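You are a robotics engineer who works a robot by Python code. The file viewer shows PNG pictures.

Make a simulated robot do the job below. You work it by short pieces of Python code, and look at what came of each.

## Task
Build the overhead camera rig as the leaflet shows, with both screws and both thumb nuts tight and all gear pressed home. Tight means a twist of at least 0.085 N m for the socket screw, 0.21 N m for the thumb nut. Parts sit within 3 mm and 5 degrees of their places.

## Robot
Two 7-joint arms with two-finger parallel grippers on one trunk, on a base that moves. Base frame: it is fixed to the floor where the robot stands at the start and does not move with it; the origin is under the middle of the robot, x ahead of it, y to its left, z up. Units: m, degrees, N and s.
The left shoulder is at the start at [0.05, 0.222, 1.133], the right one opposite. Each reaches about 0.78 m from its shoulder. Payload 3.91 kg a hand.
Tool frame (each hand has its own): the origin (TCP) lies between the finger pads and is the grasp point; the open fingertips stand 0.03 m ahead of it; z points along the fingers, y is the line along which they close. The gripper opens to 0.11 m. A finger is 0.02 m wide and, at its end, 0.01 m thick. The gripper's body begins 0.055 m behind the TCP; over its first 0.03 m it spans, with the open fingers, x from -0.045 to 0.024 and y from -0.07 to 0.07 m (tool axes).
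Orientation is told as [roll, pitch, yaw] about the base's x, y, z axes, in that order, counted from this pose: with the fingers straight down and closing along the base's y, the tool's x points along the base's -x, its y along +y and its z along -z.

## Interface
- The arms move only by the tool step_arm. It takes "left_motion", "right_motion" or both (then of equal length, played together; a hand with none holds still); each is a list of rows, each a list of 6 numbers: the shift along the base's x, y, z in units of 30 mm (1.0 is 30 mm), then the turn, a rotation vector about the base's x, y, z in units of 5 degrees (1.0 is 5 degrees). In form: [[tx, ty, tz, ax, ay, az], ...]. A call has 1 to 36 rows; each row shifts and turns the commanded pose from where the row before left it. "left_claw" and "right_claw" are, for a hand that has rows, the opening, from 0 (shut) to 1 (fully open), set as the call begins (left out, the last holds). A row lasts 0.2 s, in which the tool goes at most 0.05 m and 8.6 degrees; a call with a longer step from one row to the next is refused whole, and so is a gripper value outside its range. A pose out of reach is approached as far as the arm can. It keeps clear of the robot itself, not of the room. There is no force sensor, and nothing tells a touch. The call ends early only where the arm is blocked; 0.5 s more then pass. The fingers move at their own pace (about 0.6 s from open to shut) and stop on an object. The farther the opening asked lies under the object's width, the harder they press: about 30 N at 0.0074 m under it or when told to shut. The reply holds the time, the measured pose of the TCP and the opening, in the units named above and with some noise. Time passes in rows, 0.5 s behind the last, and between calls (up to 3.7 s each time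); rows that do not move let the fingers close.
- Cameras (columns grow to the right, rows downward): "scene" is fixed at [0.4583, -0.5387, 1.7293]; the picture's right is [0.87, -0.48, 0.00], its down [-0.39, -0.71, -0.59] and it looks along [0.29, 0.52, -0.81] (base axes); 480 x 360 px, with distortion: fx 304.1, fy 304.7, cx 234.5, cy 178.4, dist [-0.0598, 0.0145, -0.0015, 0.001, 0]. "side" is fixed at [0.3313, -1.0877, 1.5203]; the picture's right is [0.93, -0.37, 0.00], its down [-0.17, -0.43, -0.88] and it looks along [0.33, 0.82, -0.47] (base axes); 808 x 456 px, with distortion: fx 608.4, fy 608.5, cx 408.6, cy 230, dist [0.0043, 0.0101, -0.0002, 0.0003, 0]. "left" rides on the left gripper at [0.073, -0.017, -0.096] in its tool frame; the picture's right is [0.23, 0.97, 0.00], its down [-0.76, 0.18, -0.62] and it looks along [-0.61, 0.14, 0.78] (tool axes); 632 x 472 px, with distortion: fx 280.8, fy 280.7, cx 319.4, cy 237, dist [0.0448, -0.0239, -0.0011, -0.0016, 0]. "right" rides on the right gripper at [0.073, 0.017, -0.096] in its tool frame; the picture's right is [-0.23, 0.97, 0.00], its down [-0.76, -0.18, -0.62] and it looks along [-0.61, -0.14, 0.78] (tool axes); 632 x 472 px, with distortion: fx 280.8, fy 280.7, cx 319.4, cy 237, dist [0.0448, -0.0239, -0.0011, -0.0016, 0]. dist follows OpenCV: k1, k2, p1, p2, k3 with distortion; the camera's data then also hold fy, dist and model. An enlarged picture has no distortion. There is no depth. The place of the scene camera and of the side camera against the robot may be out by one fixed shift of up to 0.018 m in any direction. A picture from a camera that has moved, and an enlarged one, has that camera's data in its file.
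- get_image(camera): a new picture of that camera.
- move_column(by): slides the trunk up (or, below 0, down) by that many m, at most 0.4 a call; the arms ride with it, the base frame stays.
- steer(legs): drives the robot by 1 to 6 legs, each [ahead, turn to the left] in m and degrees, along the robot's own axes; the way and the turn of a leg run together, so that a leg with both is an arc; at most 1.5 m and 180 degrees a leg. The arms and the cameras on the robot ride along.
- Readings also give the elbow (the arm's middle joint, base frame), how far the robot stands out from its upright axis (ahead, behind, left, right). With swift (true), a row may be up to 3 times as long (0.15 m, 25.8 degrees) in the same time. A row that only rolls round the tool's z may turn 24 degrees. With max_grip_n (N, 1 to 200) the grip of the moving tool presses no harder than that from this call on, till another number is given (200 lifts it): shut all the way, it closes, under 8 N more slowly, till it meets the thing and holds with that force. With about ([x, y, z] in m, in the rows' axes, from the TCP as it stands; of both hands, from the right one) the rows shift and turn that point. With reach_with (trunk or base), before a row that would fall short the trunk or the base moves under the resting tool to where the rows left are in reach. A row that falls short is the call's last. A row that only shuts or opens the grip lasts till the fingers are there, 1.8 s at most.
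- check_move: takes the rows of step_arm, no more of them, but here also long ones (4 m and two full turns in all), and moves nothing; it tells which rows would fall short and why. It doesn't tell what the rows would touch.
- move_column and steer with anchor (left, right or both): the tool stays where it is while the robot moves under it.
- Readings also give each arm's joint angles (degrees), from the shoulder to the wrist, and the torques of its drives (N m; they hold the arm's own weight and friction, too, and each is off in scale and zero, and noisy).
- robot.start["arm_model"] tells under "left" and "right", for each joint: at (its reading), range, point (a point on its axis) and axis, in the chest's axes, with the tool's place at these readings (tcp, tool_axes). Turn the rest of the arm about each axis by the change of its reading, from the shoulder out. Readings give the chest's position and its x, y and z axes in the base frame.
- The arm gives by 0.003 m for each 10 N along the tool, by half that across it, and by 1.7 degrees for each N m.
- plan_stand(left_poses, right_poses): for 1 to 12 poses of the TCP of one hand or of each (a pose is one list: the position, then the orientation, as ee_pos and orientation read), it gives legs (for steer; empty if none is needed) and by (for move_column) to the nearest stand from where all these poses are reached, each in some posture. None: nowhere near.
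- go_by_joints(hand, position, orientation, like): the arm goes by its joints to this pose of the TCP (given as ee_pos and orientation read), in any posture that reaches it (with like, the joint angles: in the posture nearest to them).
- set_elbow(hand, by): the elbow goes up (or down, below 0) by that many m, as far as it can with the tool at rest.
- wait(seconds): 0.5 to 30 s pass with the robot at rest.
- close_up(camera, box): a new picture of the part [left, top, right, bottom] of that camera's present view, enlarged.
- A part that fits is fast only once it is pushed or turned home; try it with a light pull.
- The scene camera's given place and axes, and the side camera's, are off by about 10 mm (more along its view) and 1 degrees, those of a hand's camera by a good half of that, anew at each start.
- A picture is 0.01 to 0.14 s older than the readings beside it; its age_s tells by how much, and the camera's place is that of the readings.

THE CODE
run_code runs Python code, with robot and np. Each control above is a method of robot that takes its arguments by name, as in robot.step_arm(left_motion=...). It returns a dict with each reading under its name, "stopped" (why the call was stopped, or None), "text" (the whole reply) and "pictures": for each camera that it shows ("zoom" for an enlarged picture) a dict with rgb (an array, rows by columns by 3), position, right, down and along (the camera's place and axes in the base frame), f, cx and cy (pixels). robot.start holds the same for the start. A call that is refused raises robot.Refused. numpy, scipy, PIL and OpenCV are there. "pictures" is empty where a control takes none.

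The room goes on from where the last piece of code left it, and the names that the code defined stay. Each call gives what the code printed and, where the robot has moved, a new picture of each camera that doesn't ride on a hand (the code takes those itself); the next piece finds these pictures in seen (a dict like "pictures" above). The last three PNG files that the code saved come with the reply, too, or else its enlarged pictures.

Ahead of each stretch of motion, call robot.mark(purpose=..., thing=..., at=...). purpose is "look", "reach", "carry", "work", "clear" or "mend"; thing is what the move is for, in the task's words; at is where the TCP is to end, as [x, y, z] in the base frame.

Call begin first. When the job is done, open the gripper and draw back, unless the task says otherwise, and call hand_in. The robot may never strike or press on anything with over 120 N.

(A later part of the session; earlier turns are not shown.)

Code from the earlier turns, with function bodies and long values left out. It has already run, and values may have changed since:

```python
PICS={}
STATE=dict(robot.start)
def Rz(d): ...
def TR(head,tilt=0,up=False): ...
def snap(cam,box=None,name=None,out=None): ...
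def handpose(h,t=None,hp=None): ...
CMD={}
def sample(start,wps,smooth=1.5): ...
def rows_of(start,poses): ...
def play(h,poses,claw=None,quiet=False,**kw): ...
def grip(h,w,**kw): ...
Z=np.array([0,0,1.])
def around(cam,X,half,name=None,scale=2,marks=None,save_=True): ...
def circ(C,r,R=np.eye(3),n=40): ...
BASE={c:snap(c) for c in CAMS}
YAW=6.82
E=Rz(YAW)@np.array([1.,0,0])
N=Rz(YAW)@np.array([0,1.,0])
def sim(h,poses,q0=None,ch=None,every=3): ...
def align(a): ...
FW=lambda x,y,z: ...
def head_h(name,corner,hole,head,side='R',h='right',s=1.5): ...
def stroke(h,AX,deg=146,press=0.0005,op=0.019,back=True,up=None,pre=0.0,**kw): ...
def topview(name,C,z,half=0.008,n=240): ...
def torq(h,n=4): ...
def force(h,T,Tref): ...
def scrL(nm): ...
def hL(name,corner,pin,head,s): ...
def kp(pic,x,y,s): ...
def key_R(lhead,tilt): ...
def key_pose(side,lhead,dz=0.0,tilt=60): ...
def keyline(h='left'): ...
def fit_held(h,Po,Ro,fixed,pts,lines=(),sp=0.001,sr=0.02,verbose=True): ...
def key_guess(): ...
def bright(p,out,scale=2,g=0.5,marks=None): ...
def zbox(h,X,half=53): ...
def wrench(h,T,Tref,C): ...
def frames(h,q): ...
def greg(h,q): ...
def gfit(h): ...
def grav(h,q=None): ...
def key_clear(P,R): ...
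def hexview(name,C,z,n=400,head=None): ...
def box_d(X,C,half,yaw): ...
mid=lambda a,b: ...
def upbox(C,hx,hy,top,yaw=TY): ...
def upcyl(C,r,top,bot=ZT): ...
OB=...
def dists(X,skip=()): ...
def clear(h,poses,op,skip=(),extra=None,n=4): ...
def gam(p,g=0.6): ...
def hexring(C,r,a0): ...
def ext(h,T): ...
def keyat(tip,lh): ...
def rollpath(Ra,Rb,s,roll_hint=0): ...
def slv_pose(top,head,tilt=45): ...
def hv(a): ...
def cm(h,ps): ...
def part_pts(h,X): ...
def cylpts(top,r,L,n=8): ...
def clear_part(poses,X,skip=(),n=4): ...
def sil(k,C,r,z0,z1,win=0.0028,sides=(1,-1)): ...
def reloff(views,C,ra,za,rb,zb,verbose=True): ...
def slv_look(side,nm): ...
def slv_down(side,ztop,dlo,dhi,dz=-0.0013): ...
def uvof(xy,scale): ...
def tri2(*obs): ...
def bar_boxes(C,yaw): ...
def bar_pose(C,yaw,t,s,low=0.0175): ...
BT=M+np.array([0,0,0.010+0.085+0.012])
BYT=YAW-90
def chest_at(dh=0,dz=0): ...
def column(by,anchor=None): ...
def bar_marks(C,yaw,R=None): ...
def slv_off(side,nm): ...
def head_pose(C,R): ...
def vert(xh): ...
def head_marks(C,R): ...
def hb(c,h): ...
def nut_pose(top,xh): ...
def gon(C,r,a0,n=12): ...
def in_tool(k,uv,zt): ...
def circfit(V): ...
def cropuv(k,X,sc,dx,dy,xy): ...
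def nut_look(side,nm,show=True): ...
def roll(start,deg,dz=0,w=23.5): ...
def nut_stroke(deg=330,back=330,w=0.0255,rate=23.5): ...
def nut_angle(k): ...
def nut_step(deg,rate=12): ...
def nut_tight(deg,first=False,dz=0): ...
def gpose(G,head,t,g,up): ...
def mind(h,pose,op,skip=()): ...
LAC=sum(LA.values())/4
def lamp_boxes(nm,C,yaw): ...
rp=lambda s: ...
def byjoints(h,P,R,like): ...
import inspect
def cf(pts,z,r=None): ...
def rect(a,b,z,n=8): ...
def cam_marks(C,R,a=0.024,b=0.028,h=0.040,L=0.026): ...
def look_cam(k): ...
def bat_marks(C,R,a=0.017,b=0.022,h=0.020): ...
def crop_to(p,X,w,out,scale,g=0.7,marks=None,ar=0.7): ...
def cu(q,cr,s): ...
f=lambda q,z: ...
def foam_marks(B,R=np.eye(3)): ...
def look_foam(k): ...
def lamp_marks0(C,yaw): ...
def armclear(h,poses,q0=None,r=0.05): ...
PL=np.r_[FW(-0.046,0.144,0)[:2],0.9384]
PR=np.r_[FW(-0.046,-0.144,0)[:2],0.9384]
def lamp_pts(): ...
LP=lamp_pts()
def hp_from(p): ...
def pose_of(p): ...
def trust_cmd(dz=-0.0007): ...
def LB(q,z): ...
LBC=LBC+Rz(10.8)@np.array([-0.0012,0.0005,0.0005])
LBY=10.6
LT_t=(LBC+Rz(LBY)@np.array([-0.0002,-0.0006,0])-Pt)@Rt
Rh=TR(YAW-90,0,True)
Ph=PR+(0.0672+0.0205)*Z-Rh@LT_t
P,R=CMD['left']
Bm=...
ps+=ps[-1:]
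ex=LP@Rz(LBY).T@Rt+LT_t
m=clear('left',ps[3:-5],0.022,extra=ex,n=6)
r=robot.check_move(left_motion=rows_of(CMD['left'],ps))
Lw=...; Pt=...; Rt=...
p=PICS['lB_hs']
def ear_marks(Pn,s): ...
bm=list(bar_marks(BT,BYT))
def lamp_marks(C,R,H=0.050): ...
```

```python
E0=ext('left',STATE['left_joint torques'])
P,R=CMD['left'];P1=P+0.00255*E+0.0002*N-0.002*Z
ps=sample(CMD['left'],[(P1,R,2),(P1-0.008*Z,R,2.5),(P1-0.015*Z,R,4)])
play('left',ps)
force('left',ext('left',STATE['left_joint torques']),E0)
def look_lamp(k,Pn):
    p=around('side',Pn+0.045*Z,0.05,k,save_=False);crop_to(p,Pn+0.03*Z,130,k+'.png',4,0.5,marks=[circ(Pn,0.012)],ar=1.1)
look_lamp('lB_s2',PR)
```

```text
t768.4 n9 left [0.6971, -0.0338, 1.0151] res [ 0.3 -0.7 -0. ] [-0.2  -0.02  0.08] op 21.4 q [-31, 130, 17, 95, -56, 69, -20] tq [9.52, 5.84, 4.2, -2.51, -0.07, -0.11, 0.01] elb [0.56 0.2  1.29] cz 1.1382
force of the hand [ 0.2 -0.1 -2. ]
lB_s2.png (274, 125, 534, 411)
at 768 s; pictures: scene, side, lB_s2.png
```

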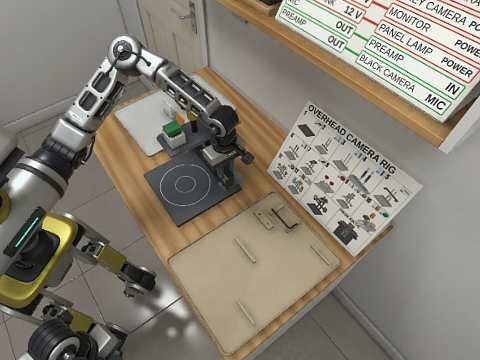

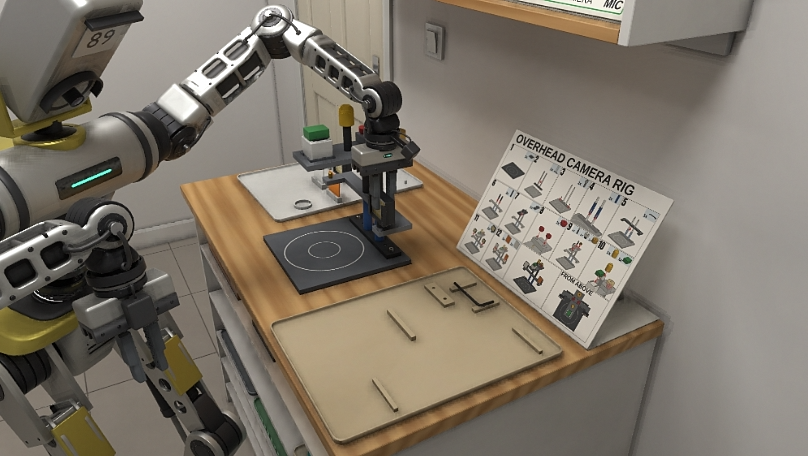

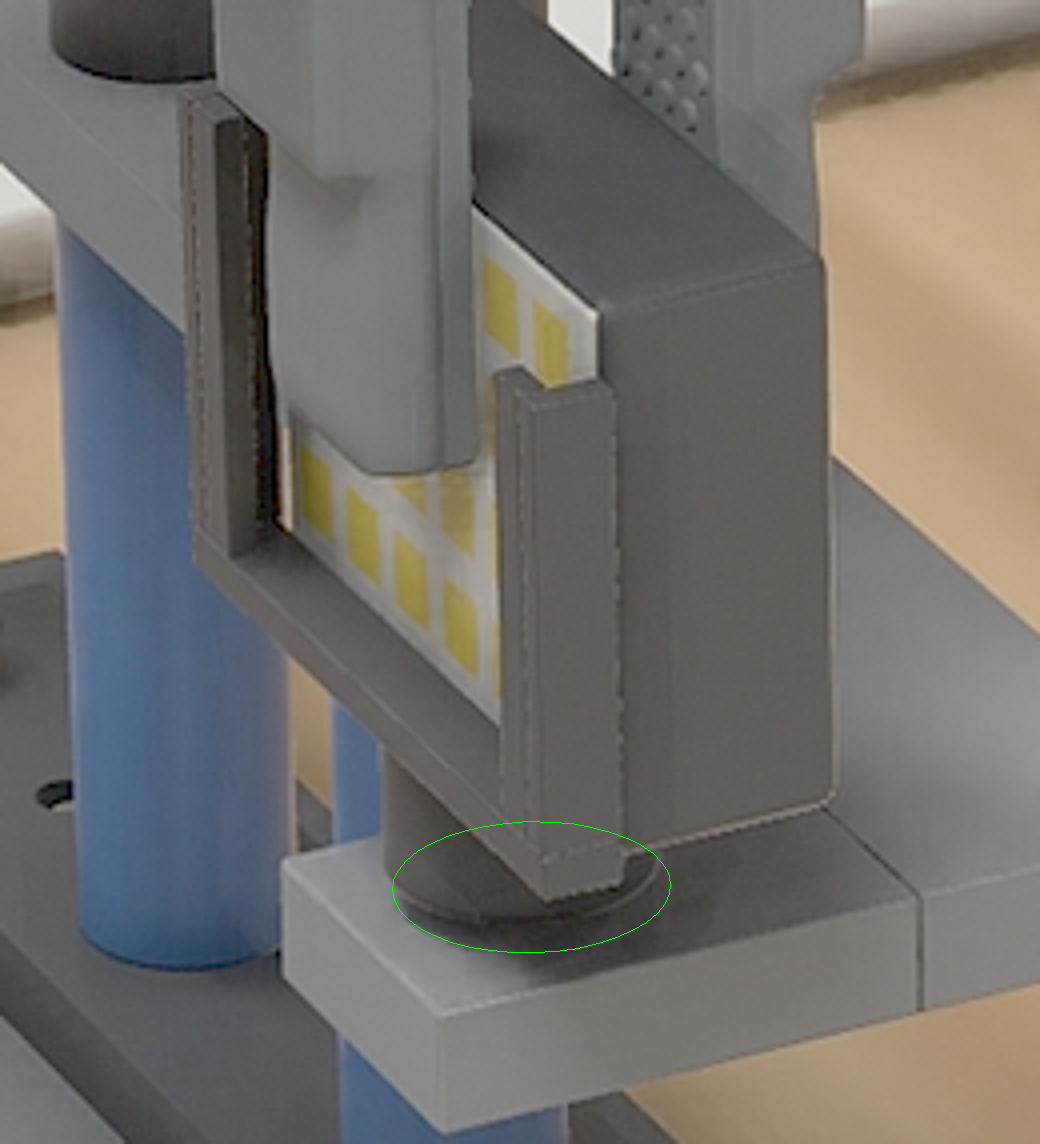

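```python
P,R=CMD['left']
robot.mark(purpose="work", thing="lamp", at=[float(x) for x in P-0.0035*Z])
play('left',[(P-d*Z+0.0003*E,R) for d in (0.0025,0.005,0.0075,0.010)])
force('left',ext('left',STATE['left_joint torques']),E0)
look_lamp('lB_s3',PR)
```

```text
t769.5 n4 left [0.6956, -0.0325, 1.0112] res [-1.5  0.6  6.1] [-0.08 -0.21 -0.12] op 21.4 q [-32, 130, 17, 95, -56, 69, -20] tq [4.53, 4.99, 2.18, -0.66, 0.29, -0.58, 0.03] elb [0.56 0.2  1.29] cz 1.139
force of the hand [ -0.1  -2.9 -14.5]
lB_s3.png (274, 125, 534, 411)
at 769 s; pictures: scene, side, lB_s3.png
```

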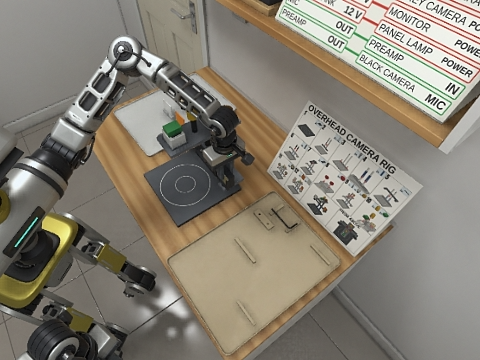

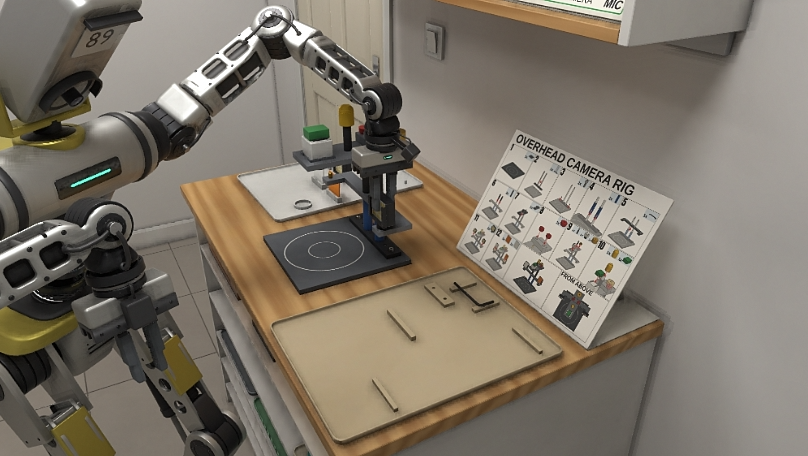

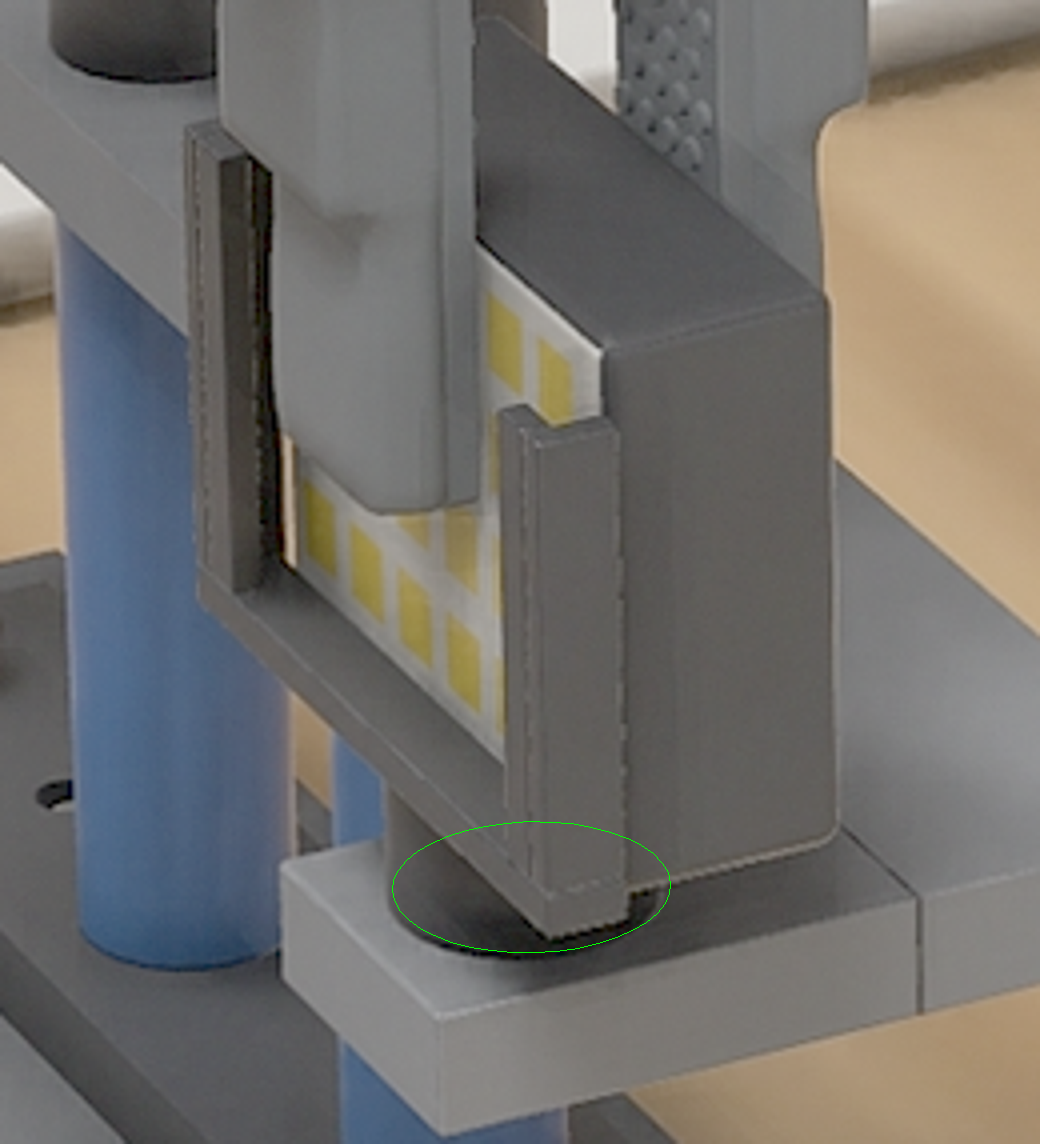

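```python
P,R=CMD['left']
play('left',[(P+d*Z,R) for d in (0.004,0.007,0.0088)])
force('left',ext('left',STATE['left_joint torques']),E0)
look_lamp('lB_s4',PR)
```

```text
t770.3 n3 left [0.696, -0.0324, 1.0115] res [-1.1  0.7 -2.4] [-0.01  0.1  -0.12] op 21.4 q [-31, 130, 17, 95, -56, 69, -20] tq [11.62, 6.38, 4.55, -3.23, -0.07, 0.28, -0.04] elb [0.56 0.2  1.3 ] cz 1.1373
force of the hand [-0.3  1.9  3.3]
lB_s4.png (274, 125, 534, 411)
at 770 s; pictures: scene, side, lB_s4.png
```

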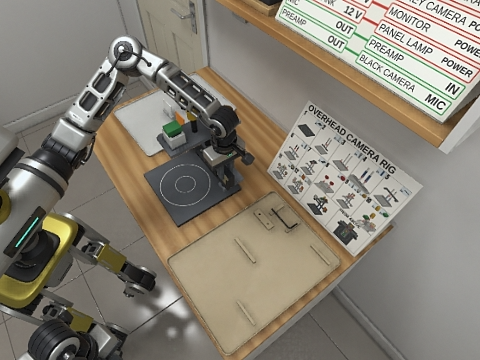

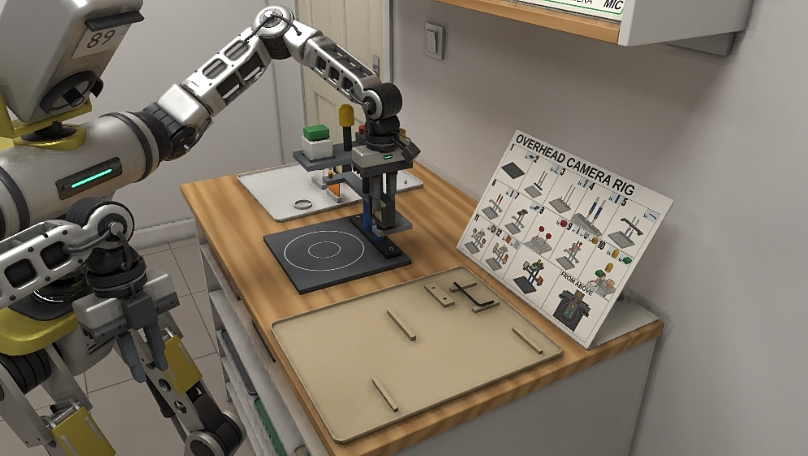

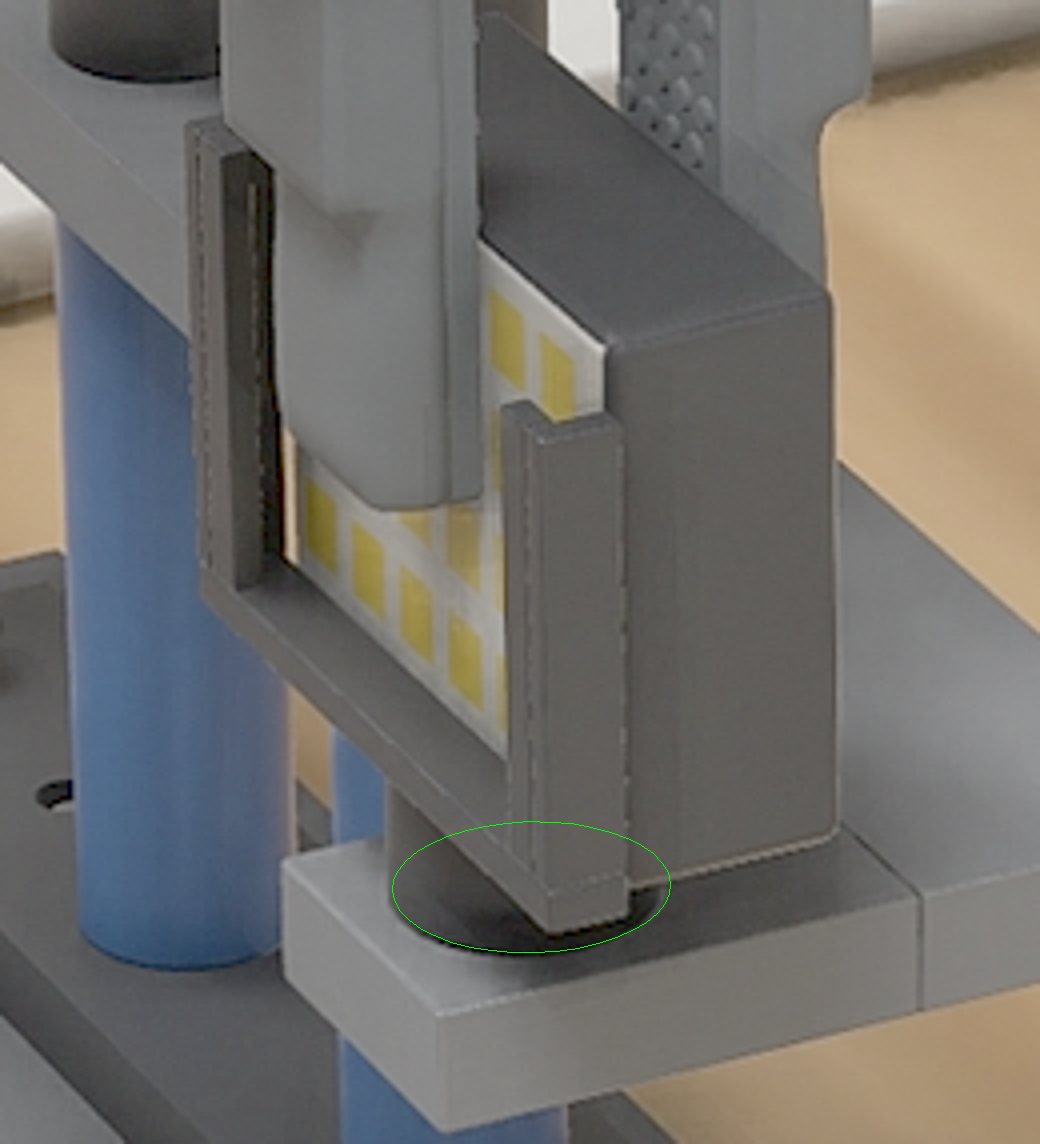

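```python
P,R=CMD['left'];P0=P-0.002*Z
CMD_LR=(P0.copy(),R.copy());LT_R=LT_t.copy()
LRC=PR+0.0672*Z+0.004*E
OB.update(lamp_boxes('lampR',LRC,YAW))
LAC2=LAC+Rz(10.7)@np.array([-0.0008,0.0003,0.0003])
Rg=TR(10.7-90,0,True);Pg=LAC2+0.0067*Z
A=[(P0+0.045*Z,R,20),(P0+np.array([-0.02,0.002,0.13]),R,38),(np.array([0.615,0.04,1.185]),R,42),(np.array([0.605,0.17,1.185]),R,42),(np.array([0.68,0.34,1.10]),Rg,42),(Pg+np.array([-0.005,-0.012,0.09]),Rg,42),(Pg+0.048*Z,Rg,30)]
ps=sample((P0,R),A);ps+=ps[-1:]
armclear('left',ps);m=clear('left',ps[3:],0.036,n=6)
r=robot.check_move(left_motion=rows_of(CMD['left'],ps));print(r['text'],len(ps))
if m>0.012 and 'every row is in reach' in r['text']:
    robot.mark(purpose="clear", thing="lamp", at=[float(x) for x in P0+0.045*Z])
    play('left',[(P0,R)],0.036)
    robot.mark(purpose="reach", thing="second lamp", at=[float(x) for x in Pg])
    play('left',ps)
    trust_cmd();BASE['left']=snap('left',name='lA_p')
    p=around('left',LAC2-0.01*Z,0.075,'lA_l',save_=False);bright(p,'lA_l.png',2,0.5,lamp_marks(LAC2,Rz(10.7)))
    p=around('left',[0.683,0.473,0.865],0.07,'wf_l1',save_=False);bright(p,'wf_l1.png',2,1.3)
    p=around('side',LRC-0.03*Z,0.05,'lR_s',save_=False);bright(p,'lR_s.png',2,0.55,lamp_marks(LRC,Rz(YAW)))
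    around('scene',LRC-0.03*Z,0.04,'lR_c',save_=False)
```

```text
arm clear 43.2 foam@0
clear: foam 14.9@6, mic 24.0@6, lampA 26.0@19, lampAr 31.0@19, bat 35.6@5, white 47.9@19
every row is in reach 24
t771.0 n1 left [0.6964, -0.0319, 1.0126] res [-0.7  1.2  0.7] [-0.11  0.09 -0.12] op 36.3 q [-31, 130, 17, 96, -56, 69, -20] tq [9.24, 5.99, 4.15, -2.66, 0.04, 0.01, -0.01] elb [0.56 0.2  1.3 ] cz 1.1375
t776.1 n24 left [0.7573, 0.4858, 0.9474] res [ 1.  -0.3  1.1] [-0.08 -0.12 -0.1 ] op 36.3 q [60, 105, -83, 38, -67, 82, -100] tq [-0.62, 7.21, 2.8, -2.02, 0.0, -0.1, -0.02] elb [0.5  0.37 1.17] cz 1.1375
at 776 s; pictures: scene, side, lA_l.png, wf_l1.png, lR_s.png
```

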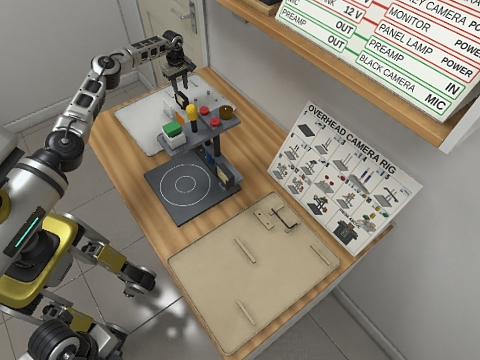

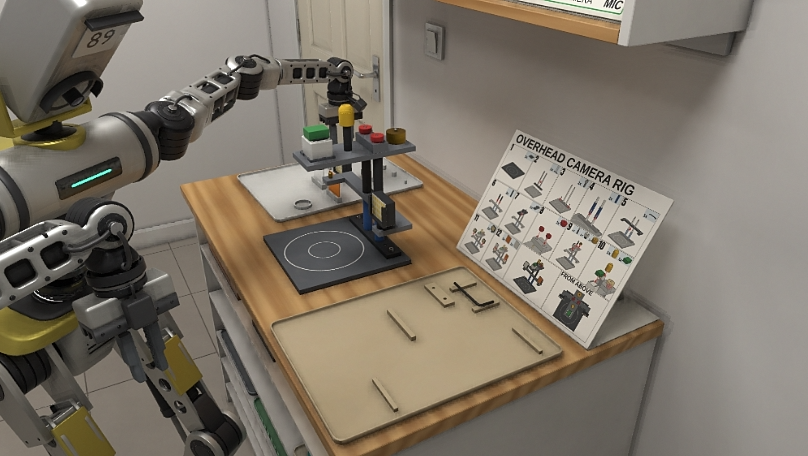

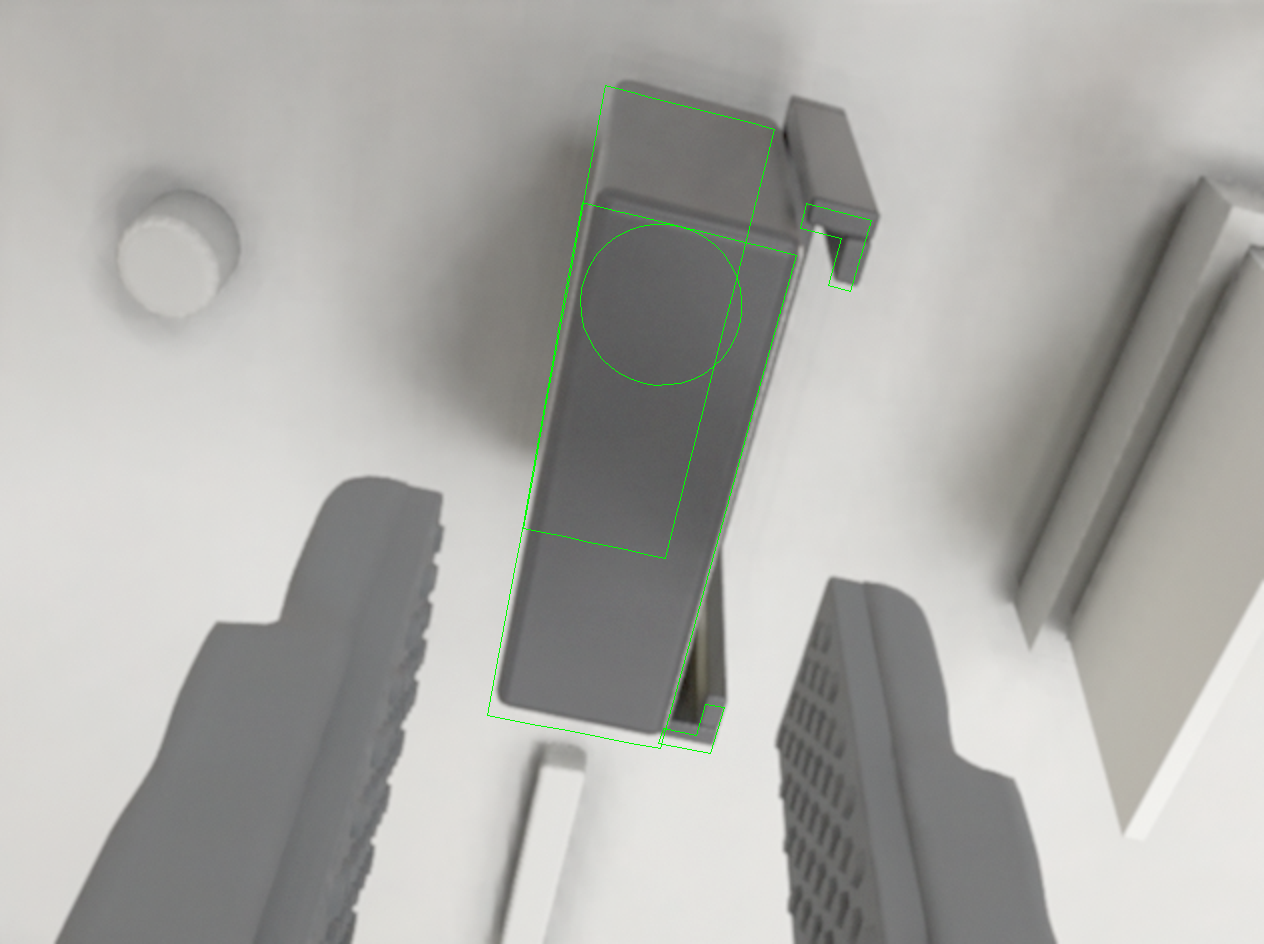

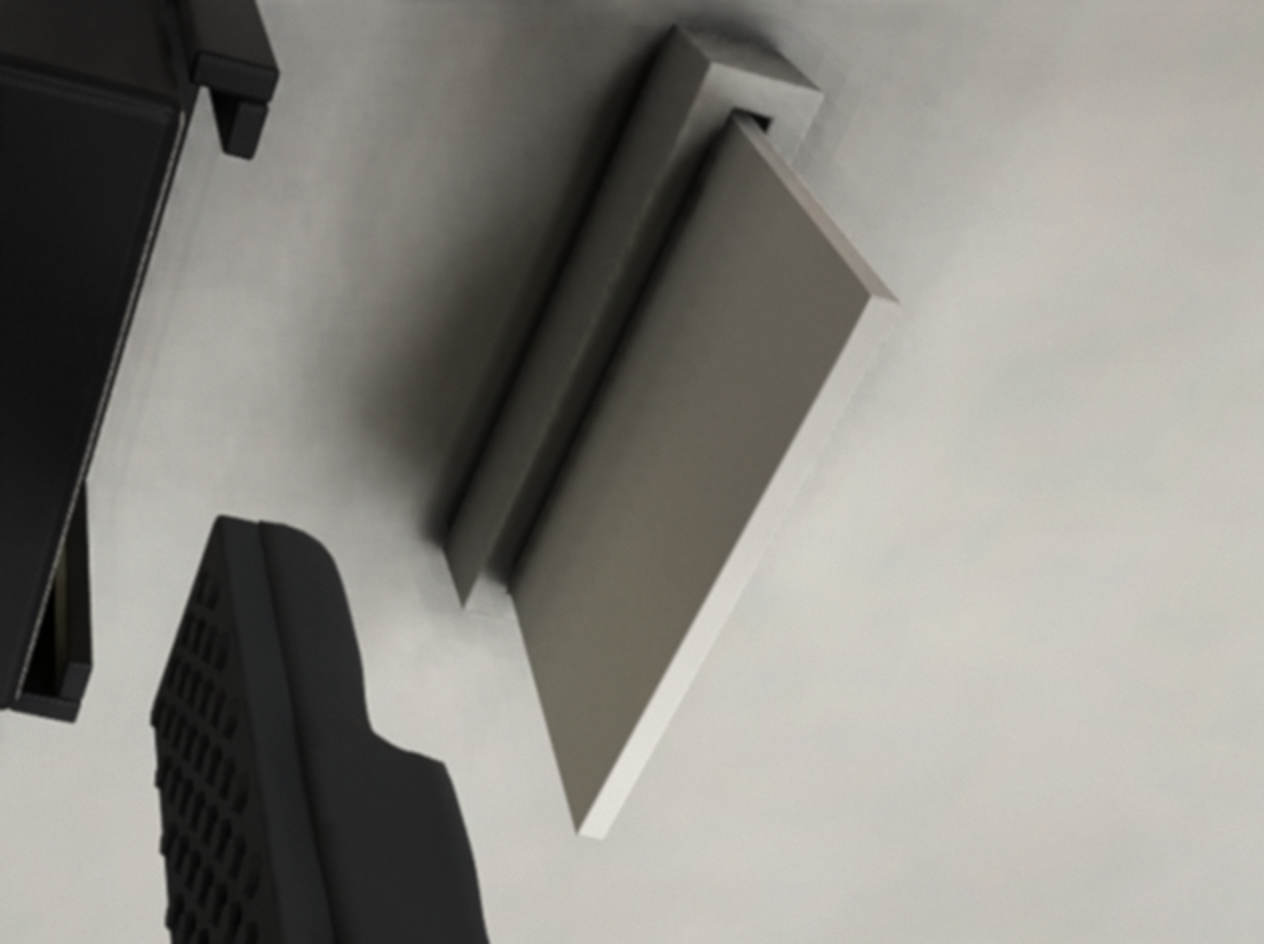

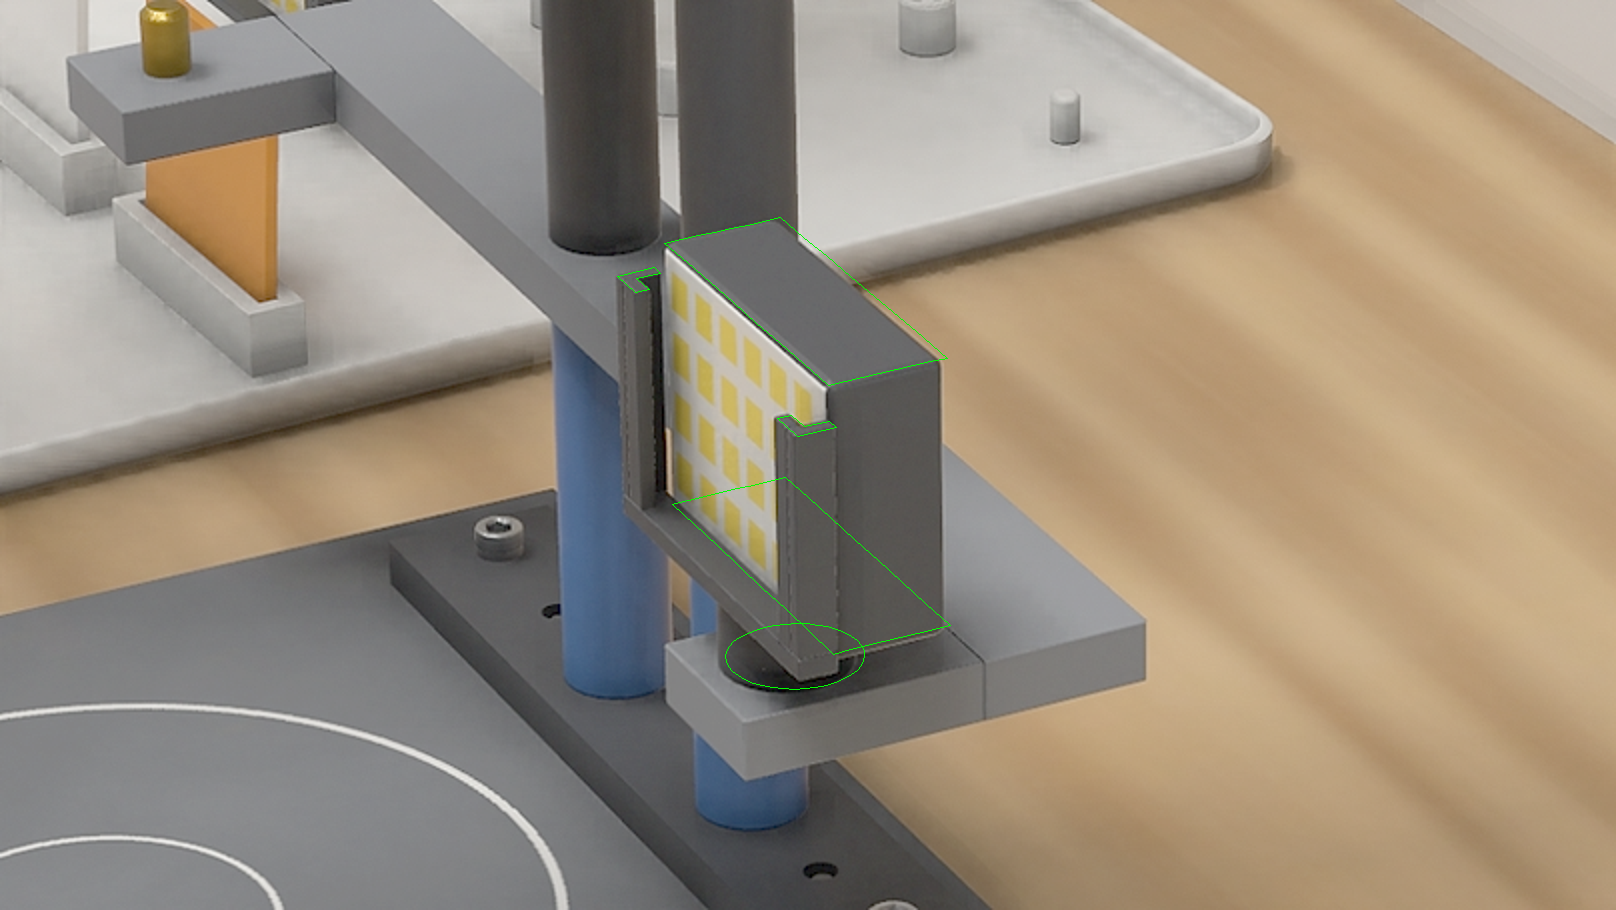

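```python
LAC3=LAC2+Rz(10.7)@np.array([-0.0008,-0.0012,0]);Pg=LAC3+0.0065*Z
play('left',sample(CMD['left'],[(Pg+0.015*Z,Rg,20),(Pg,Rg,9)]))
grip('left',0.0,max_grip_n=200)
trust_cmd();BASE['left']=snap('left')
p=around('left',LAC3-0.015*Z,0.075,'lA_l2',save_=False);bright(p,'lA_l2.png',2,0.5,lamp_marks(LAC3,Rz(10.7)))
```

```text
t777.3 n5 left [0.7561, 0.4858, 0.8983] res [0.4 1.1 0.2] [ 0.02 -0.1  -0.1 ] op 36.3 q [62, 102, -97, 39, -59, 74, -101] tq [0.33, 6.72, 2.65, -2.7, 0.02, -0.01, -0.03] elb [0.5  0.37 1.16] cz 1.1375
t777.9 n1 left [0.7564, 0.4858, 0.8985] res [0.7 1.1 0.4] [ 0.04 -0.2  -0.1 ] op 21.1 q [62, 102, -97, 39, -59, 74, -101] tq [-0.17, 7.19, 2.4, -2.3, -0.04, 0.22, 0.0] elb [0.5  0.37 1.16] cz 1.1375
at 778 s; pictures: scene, side, lA_l2.png
```

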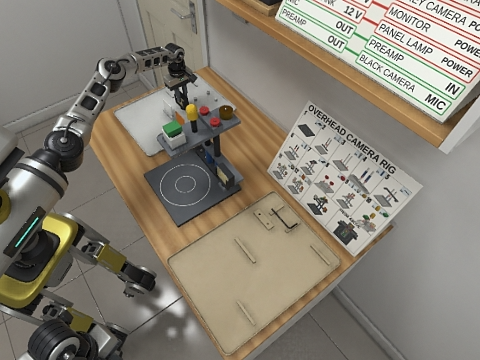

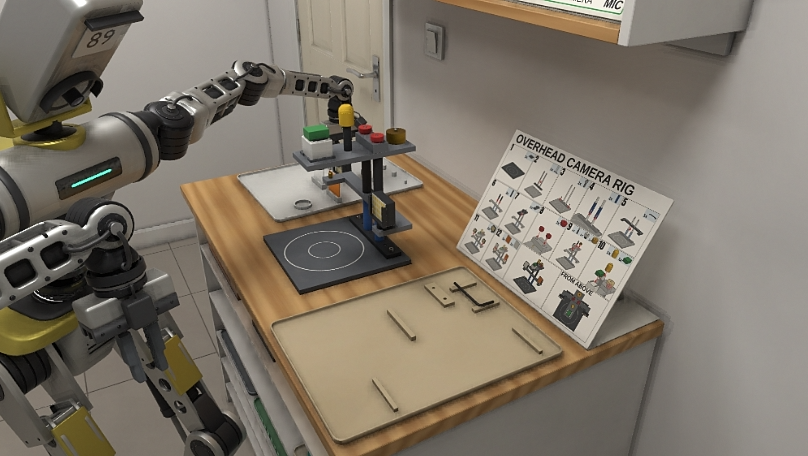

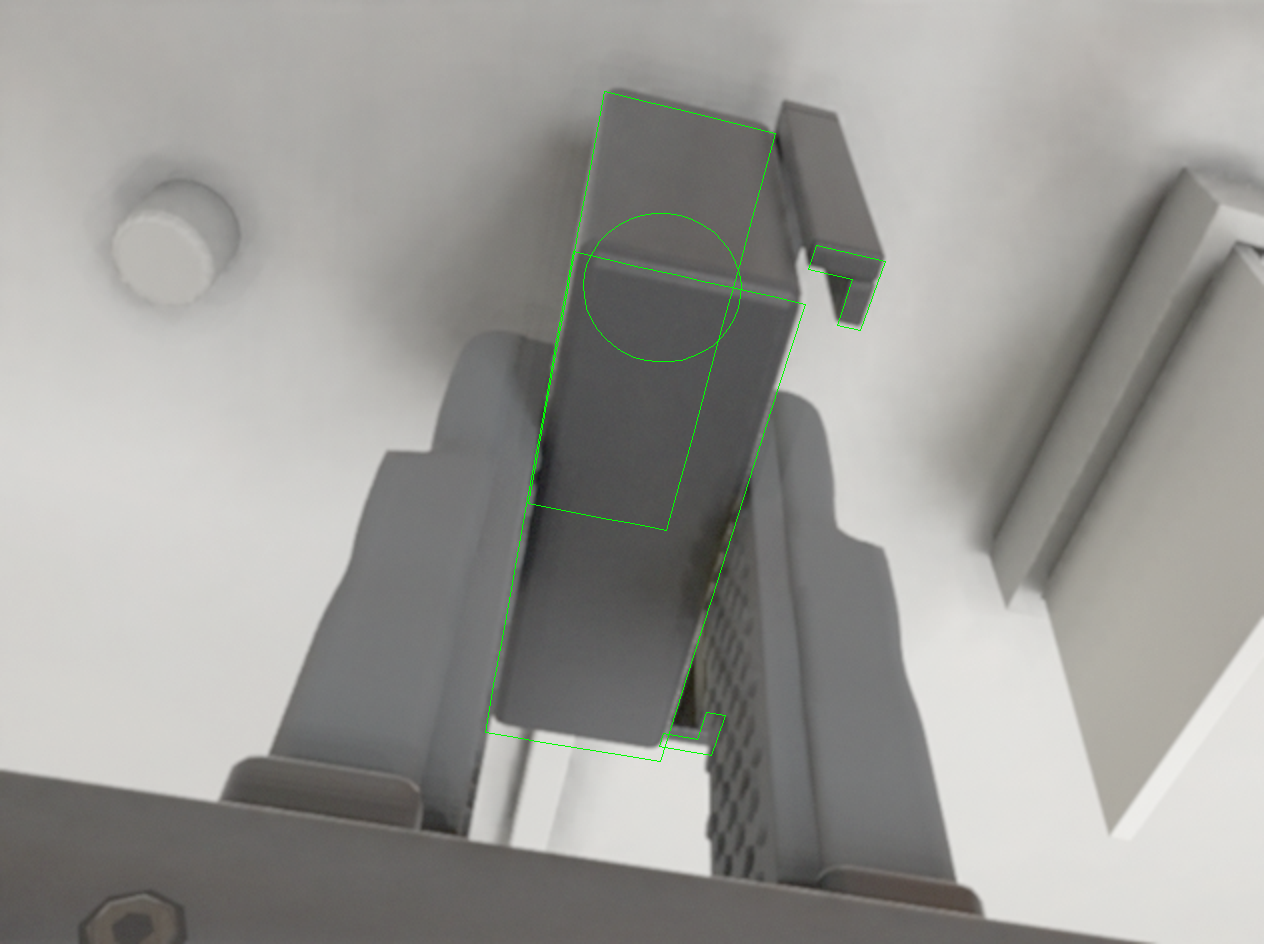

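```python
Pt,Rt=handpose('left')
LT_t=np.array([0.0005,0.0001,0.0068])
OB.pop('lampA');OB.pop('lampAr')
Rh=TR(YAW-90,0,True);Ph=PL+0.0036*E+(0.0672+0.0205)*Z-Rh@LT_t
P,R=CMD['left']
Bm=[(P+0.025*Z,R,12),(P+np.array([-0.006,-0.012,0.10]),R,35),(np.array([0.71,0.36,1.06]),Rh,42),(Ph+np.array([0.003,0.02,0.03]),Rh,38),(Ph+0.015*Z,Rh,20),(Ph,Rh,7)]
ps=sample(CMD['left'],Bm);ps+=ps[-1:]
sim('left',ps,every=5);armclear('left',ps);ex=LP@Rz(10.7).T@Rt+LT_t
m=clear('left',ps[3:-4],0.022,extra=ex,n=6);clear('left',[(Ph-0.032*Z,Rh)],0.036,n=6)
r=robot.check_move(left_motion=rows_of(CMD['left'],ps));print(r['text'],len(ps))
if m>0.010 and 'every row is in reach' in r['text']:
    robot.mark(purpose="carry", thing="second lamp", at=[float(x) for x in Ph-0.0205*Z])
    play('left',ps)
    trust_cmd();BASE['left']=snap('left')
    Pt,Rt=handpose('left');Lw=Pt+Rt@LT_t
    def lamp_marks(C,R,H=0.050):
        m=[rect(0.011,0.0315,0),rect(0.011,0.0315,-H),circ([-0.004,0,-0.0672],0.012)]
        for s in(1,-1):
            m.append(np.array([(-.0115,s*.035,-.006),(-.0185,s*.035,-.006),(-.0185,s*.0275,-.006),(-.016,s*.0275,-.006),(-.016,s*.0325,-.006),(-.0115,s*.0325,-.006),(-.0115,s*.035,-.006)]))
        return [x@R.T+C for x in m]
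    mk=lamp_marks(Lw,Rz(YAW))+bm
    p=around('left',PL+0.04*Z,0.075,'lA_hl',save_=False);bright(p,'lA_hl.png',2,0.5,mk)
    p=around('side',PL+0.03*Z,0.05,'lA_hs',save_=False);crs=crop_to(p,PL+0.015*Z+0.012*E,100,'lA_hs.png',6,0.5,marks=mk,ar=0.8)
    p=around('scene',PL+0.04*Z,0.04,'lA_hc',save_=False);bright(p,'lA_hc.png',2.5,0.55,mk)
```

```text
0 [  62.  102.  -96.   38.  -60.   75. -101.] err 0.0 elb [0.5  0.37 1.16] wr [0.76 0.48 1.09]
5 [ 55. 116. -68.  60. -72.  88. -87.] err 0.0 elb [0.45 0.39 1.21] wr [0.74 0.44 1.21]
10 [ 54. 127. -55. 103. -69.  90. -54.] err 0.0 elb [0.41 0.4  1.24] wr [0.67 0.27 1.25]
15 [ 54. 126. -58. 107. -70.  85. -50.] err 0.0 elb [0.41 0.4  1.24] wr [0.66 0.25 1.22]
arm clear 94.4 foam@14
clear: pinN 22.6@8, foam 30.3@8, earN 37.6@8, mic 40.4@8, bar 41.0@8, white 46.7@0
clear: nutL 9.4@0, hblock 15.1@0, rodL 18.6@0, pinN 19.8@0, foam 26.6@0, head 29.3@0
every row is in reach 16
t781.2 n16 left [0.6645, 0.2526, 1.0333] res [ 0.9 -0.   0.4] [-0.12  0.19 -0.02] op 21.1 q [56, 125, -59, 107, -71, 86, -49] tq [0.31, 5.72, 5.13, -1.9, 0.0, 0.0, -0.04] elb [0.41 0.4  1.23] cz 1.1388
lA_hs.png (334, 177, 534, 337)
at 781 s; pictures: scene, side, lA_hl.png, lA_hs.png, lA_hc.png
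```

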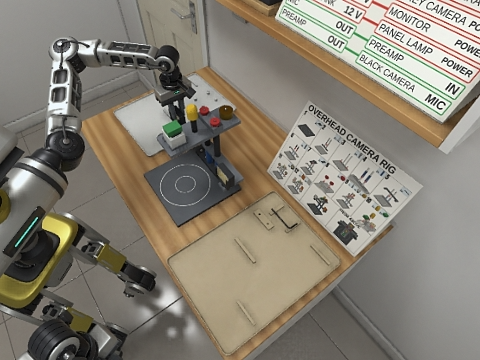

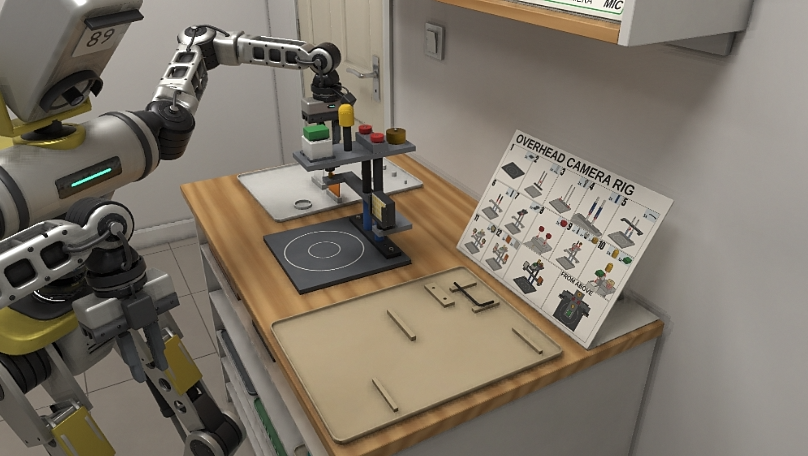

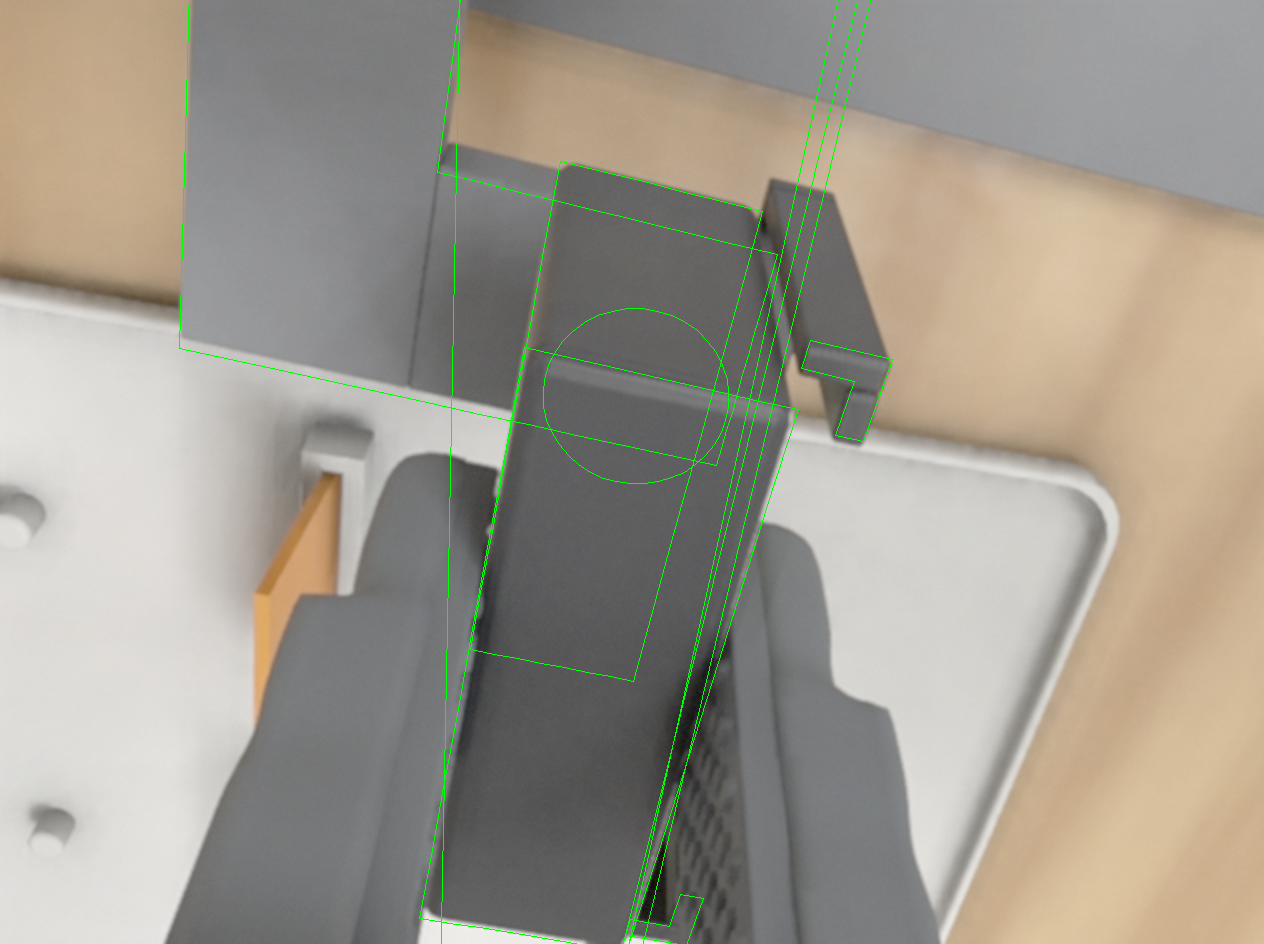

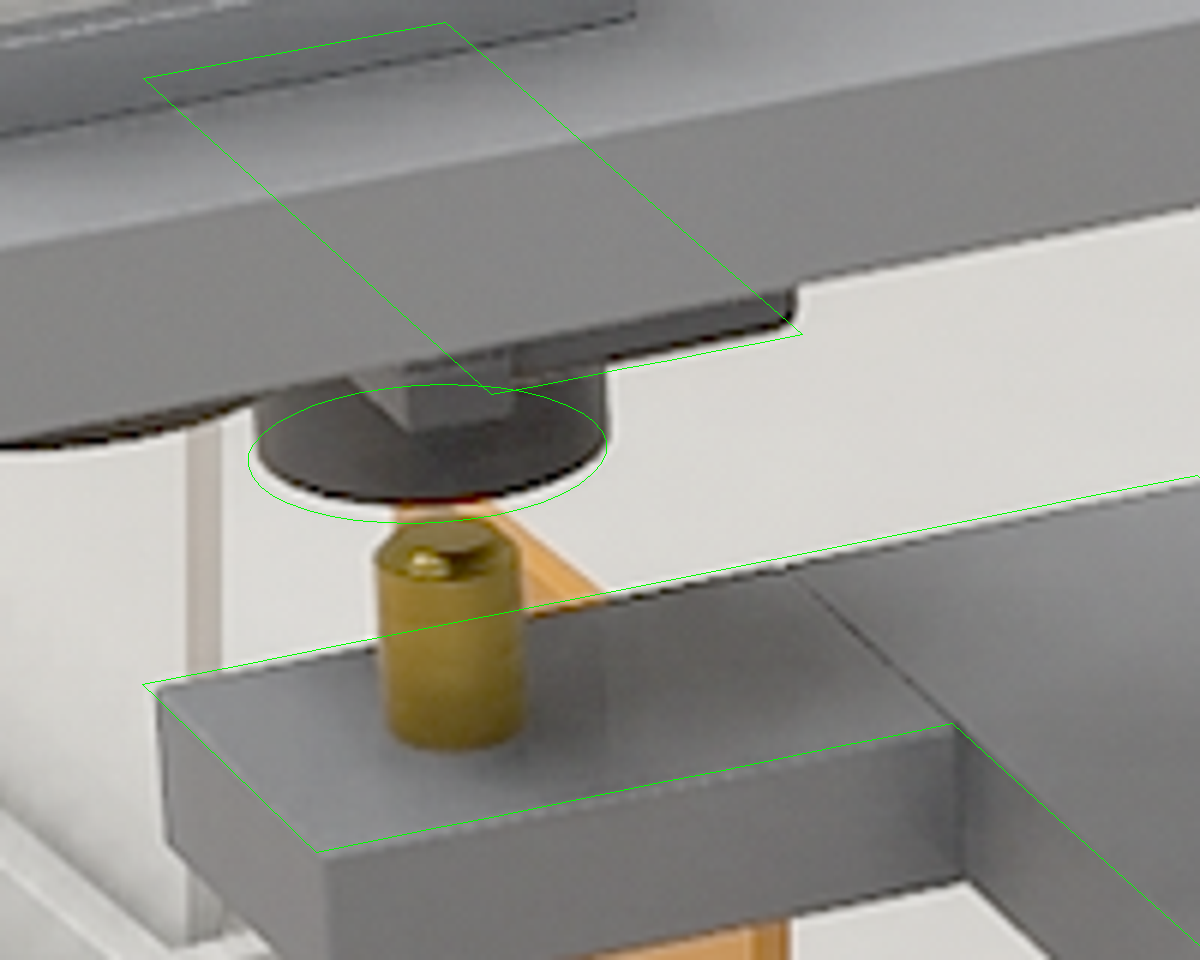

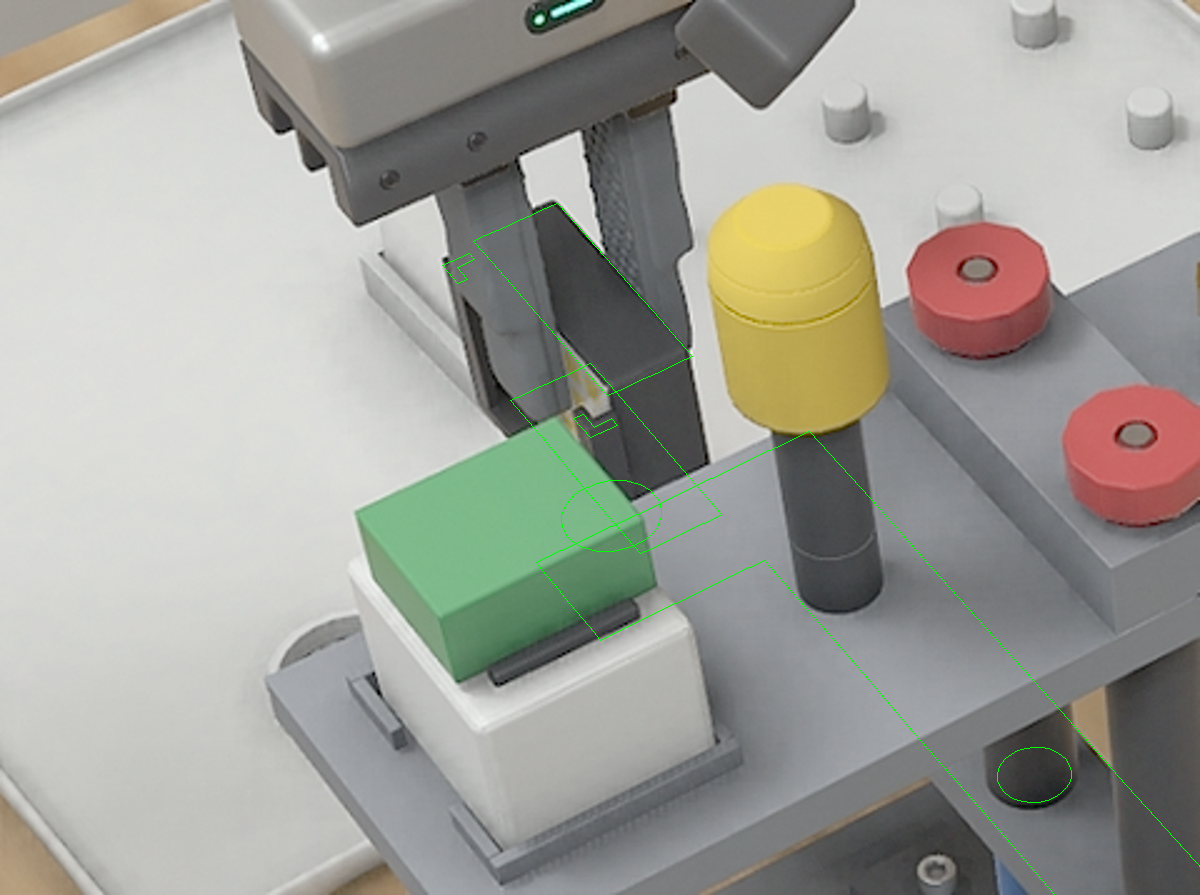

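```python
E0=ext('left',STATE['left_joint torques'])
P,R=CMD['left'];P1=P+0.0004*E-0.0007*N-0.002*Z
ps=sample(CMD['left'],[(P1,R,2),(P1-0.009*Z,R,2.7),(P1-0.016*Z,R,4)])
play('left',ps)
force('left',ext('left',STATE['left_joint torques']),E0)
def look_lampL(k):
    p=around('side',PL+0.03*Z,0.05,k,save_=False);crop_to(p,PL+0.015*Z+0.012*E,100,k+'.png',5,0.5,marks=[circ(PL,0.012)],ar=0.8)
look_lampL('lA_s2')
```

```text
t783.1 n8 left [0.6636, 0.2525, 1.0132] res [-0.5  0.5 -1.7] [-0.22  0.17 -0.02] op 21.1 q [56, 125, -62, 108, -72, 83, -49] tq [-0.1, 5.79, 5.16, -1.77, -0.06, 0.05, 0.04] elb [0.41 0.4  1.24] cz 1.1388
force of the hand [-0.1  0.3 -0.2]
lA_s2.png (334, 177, 534, 337)
at 783 s; pictures: scene, side, lA_s2.png
```

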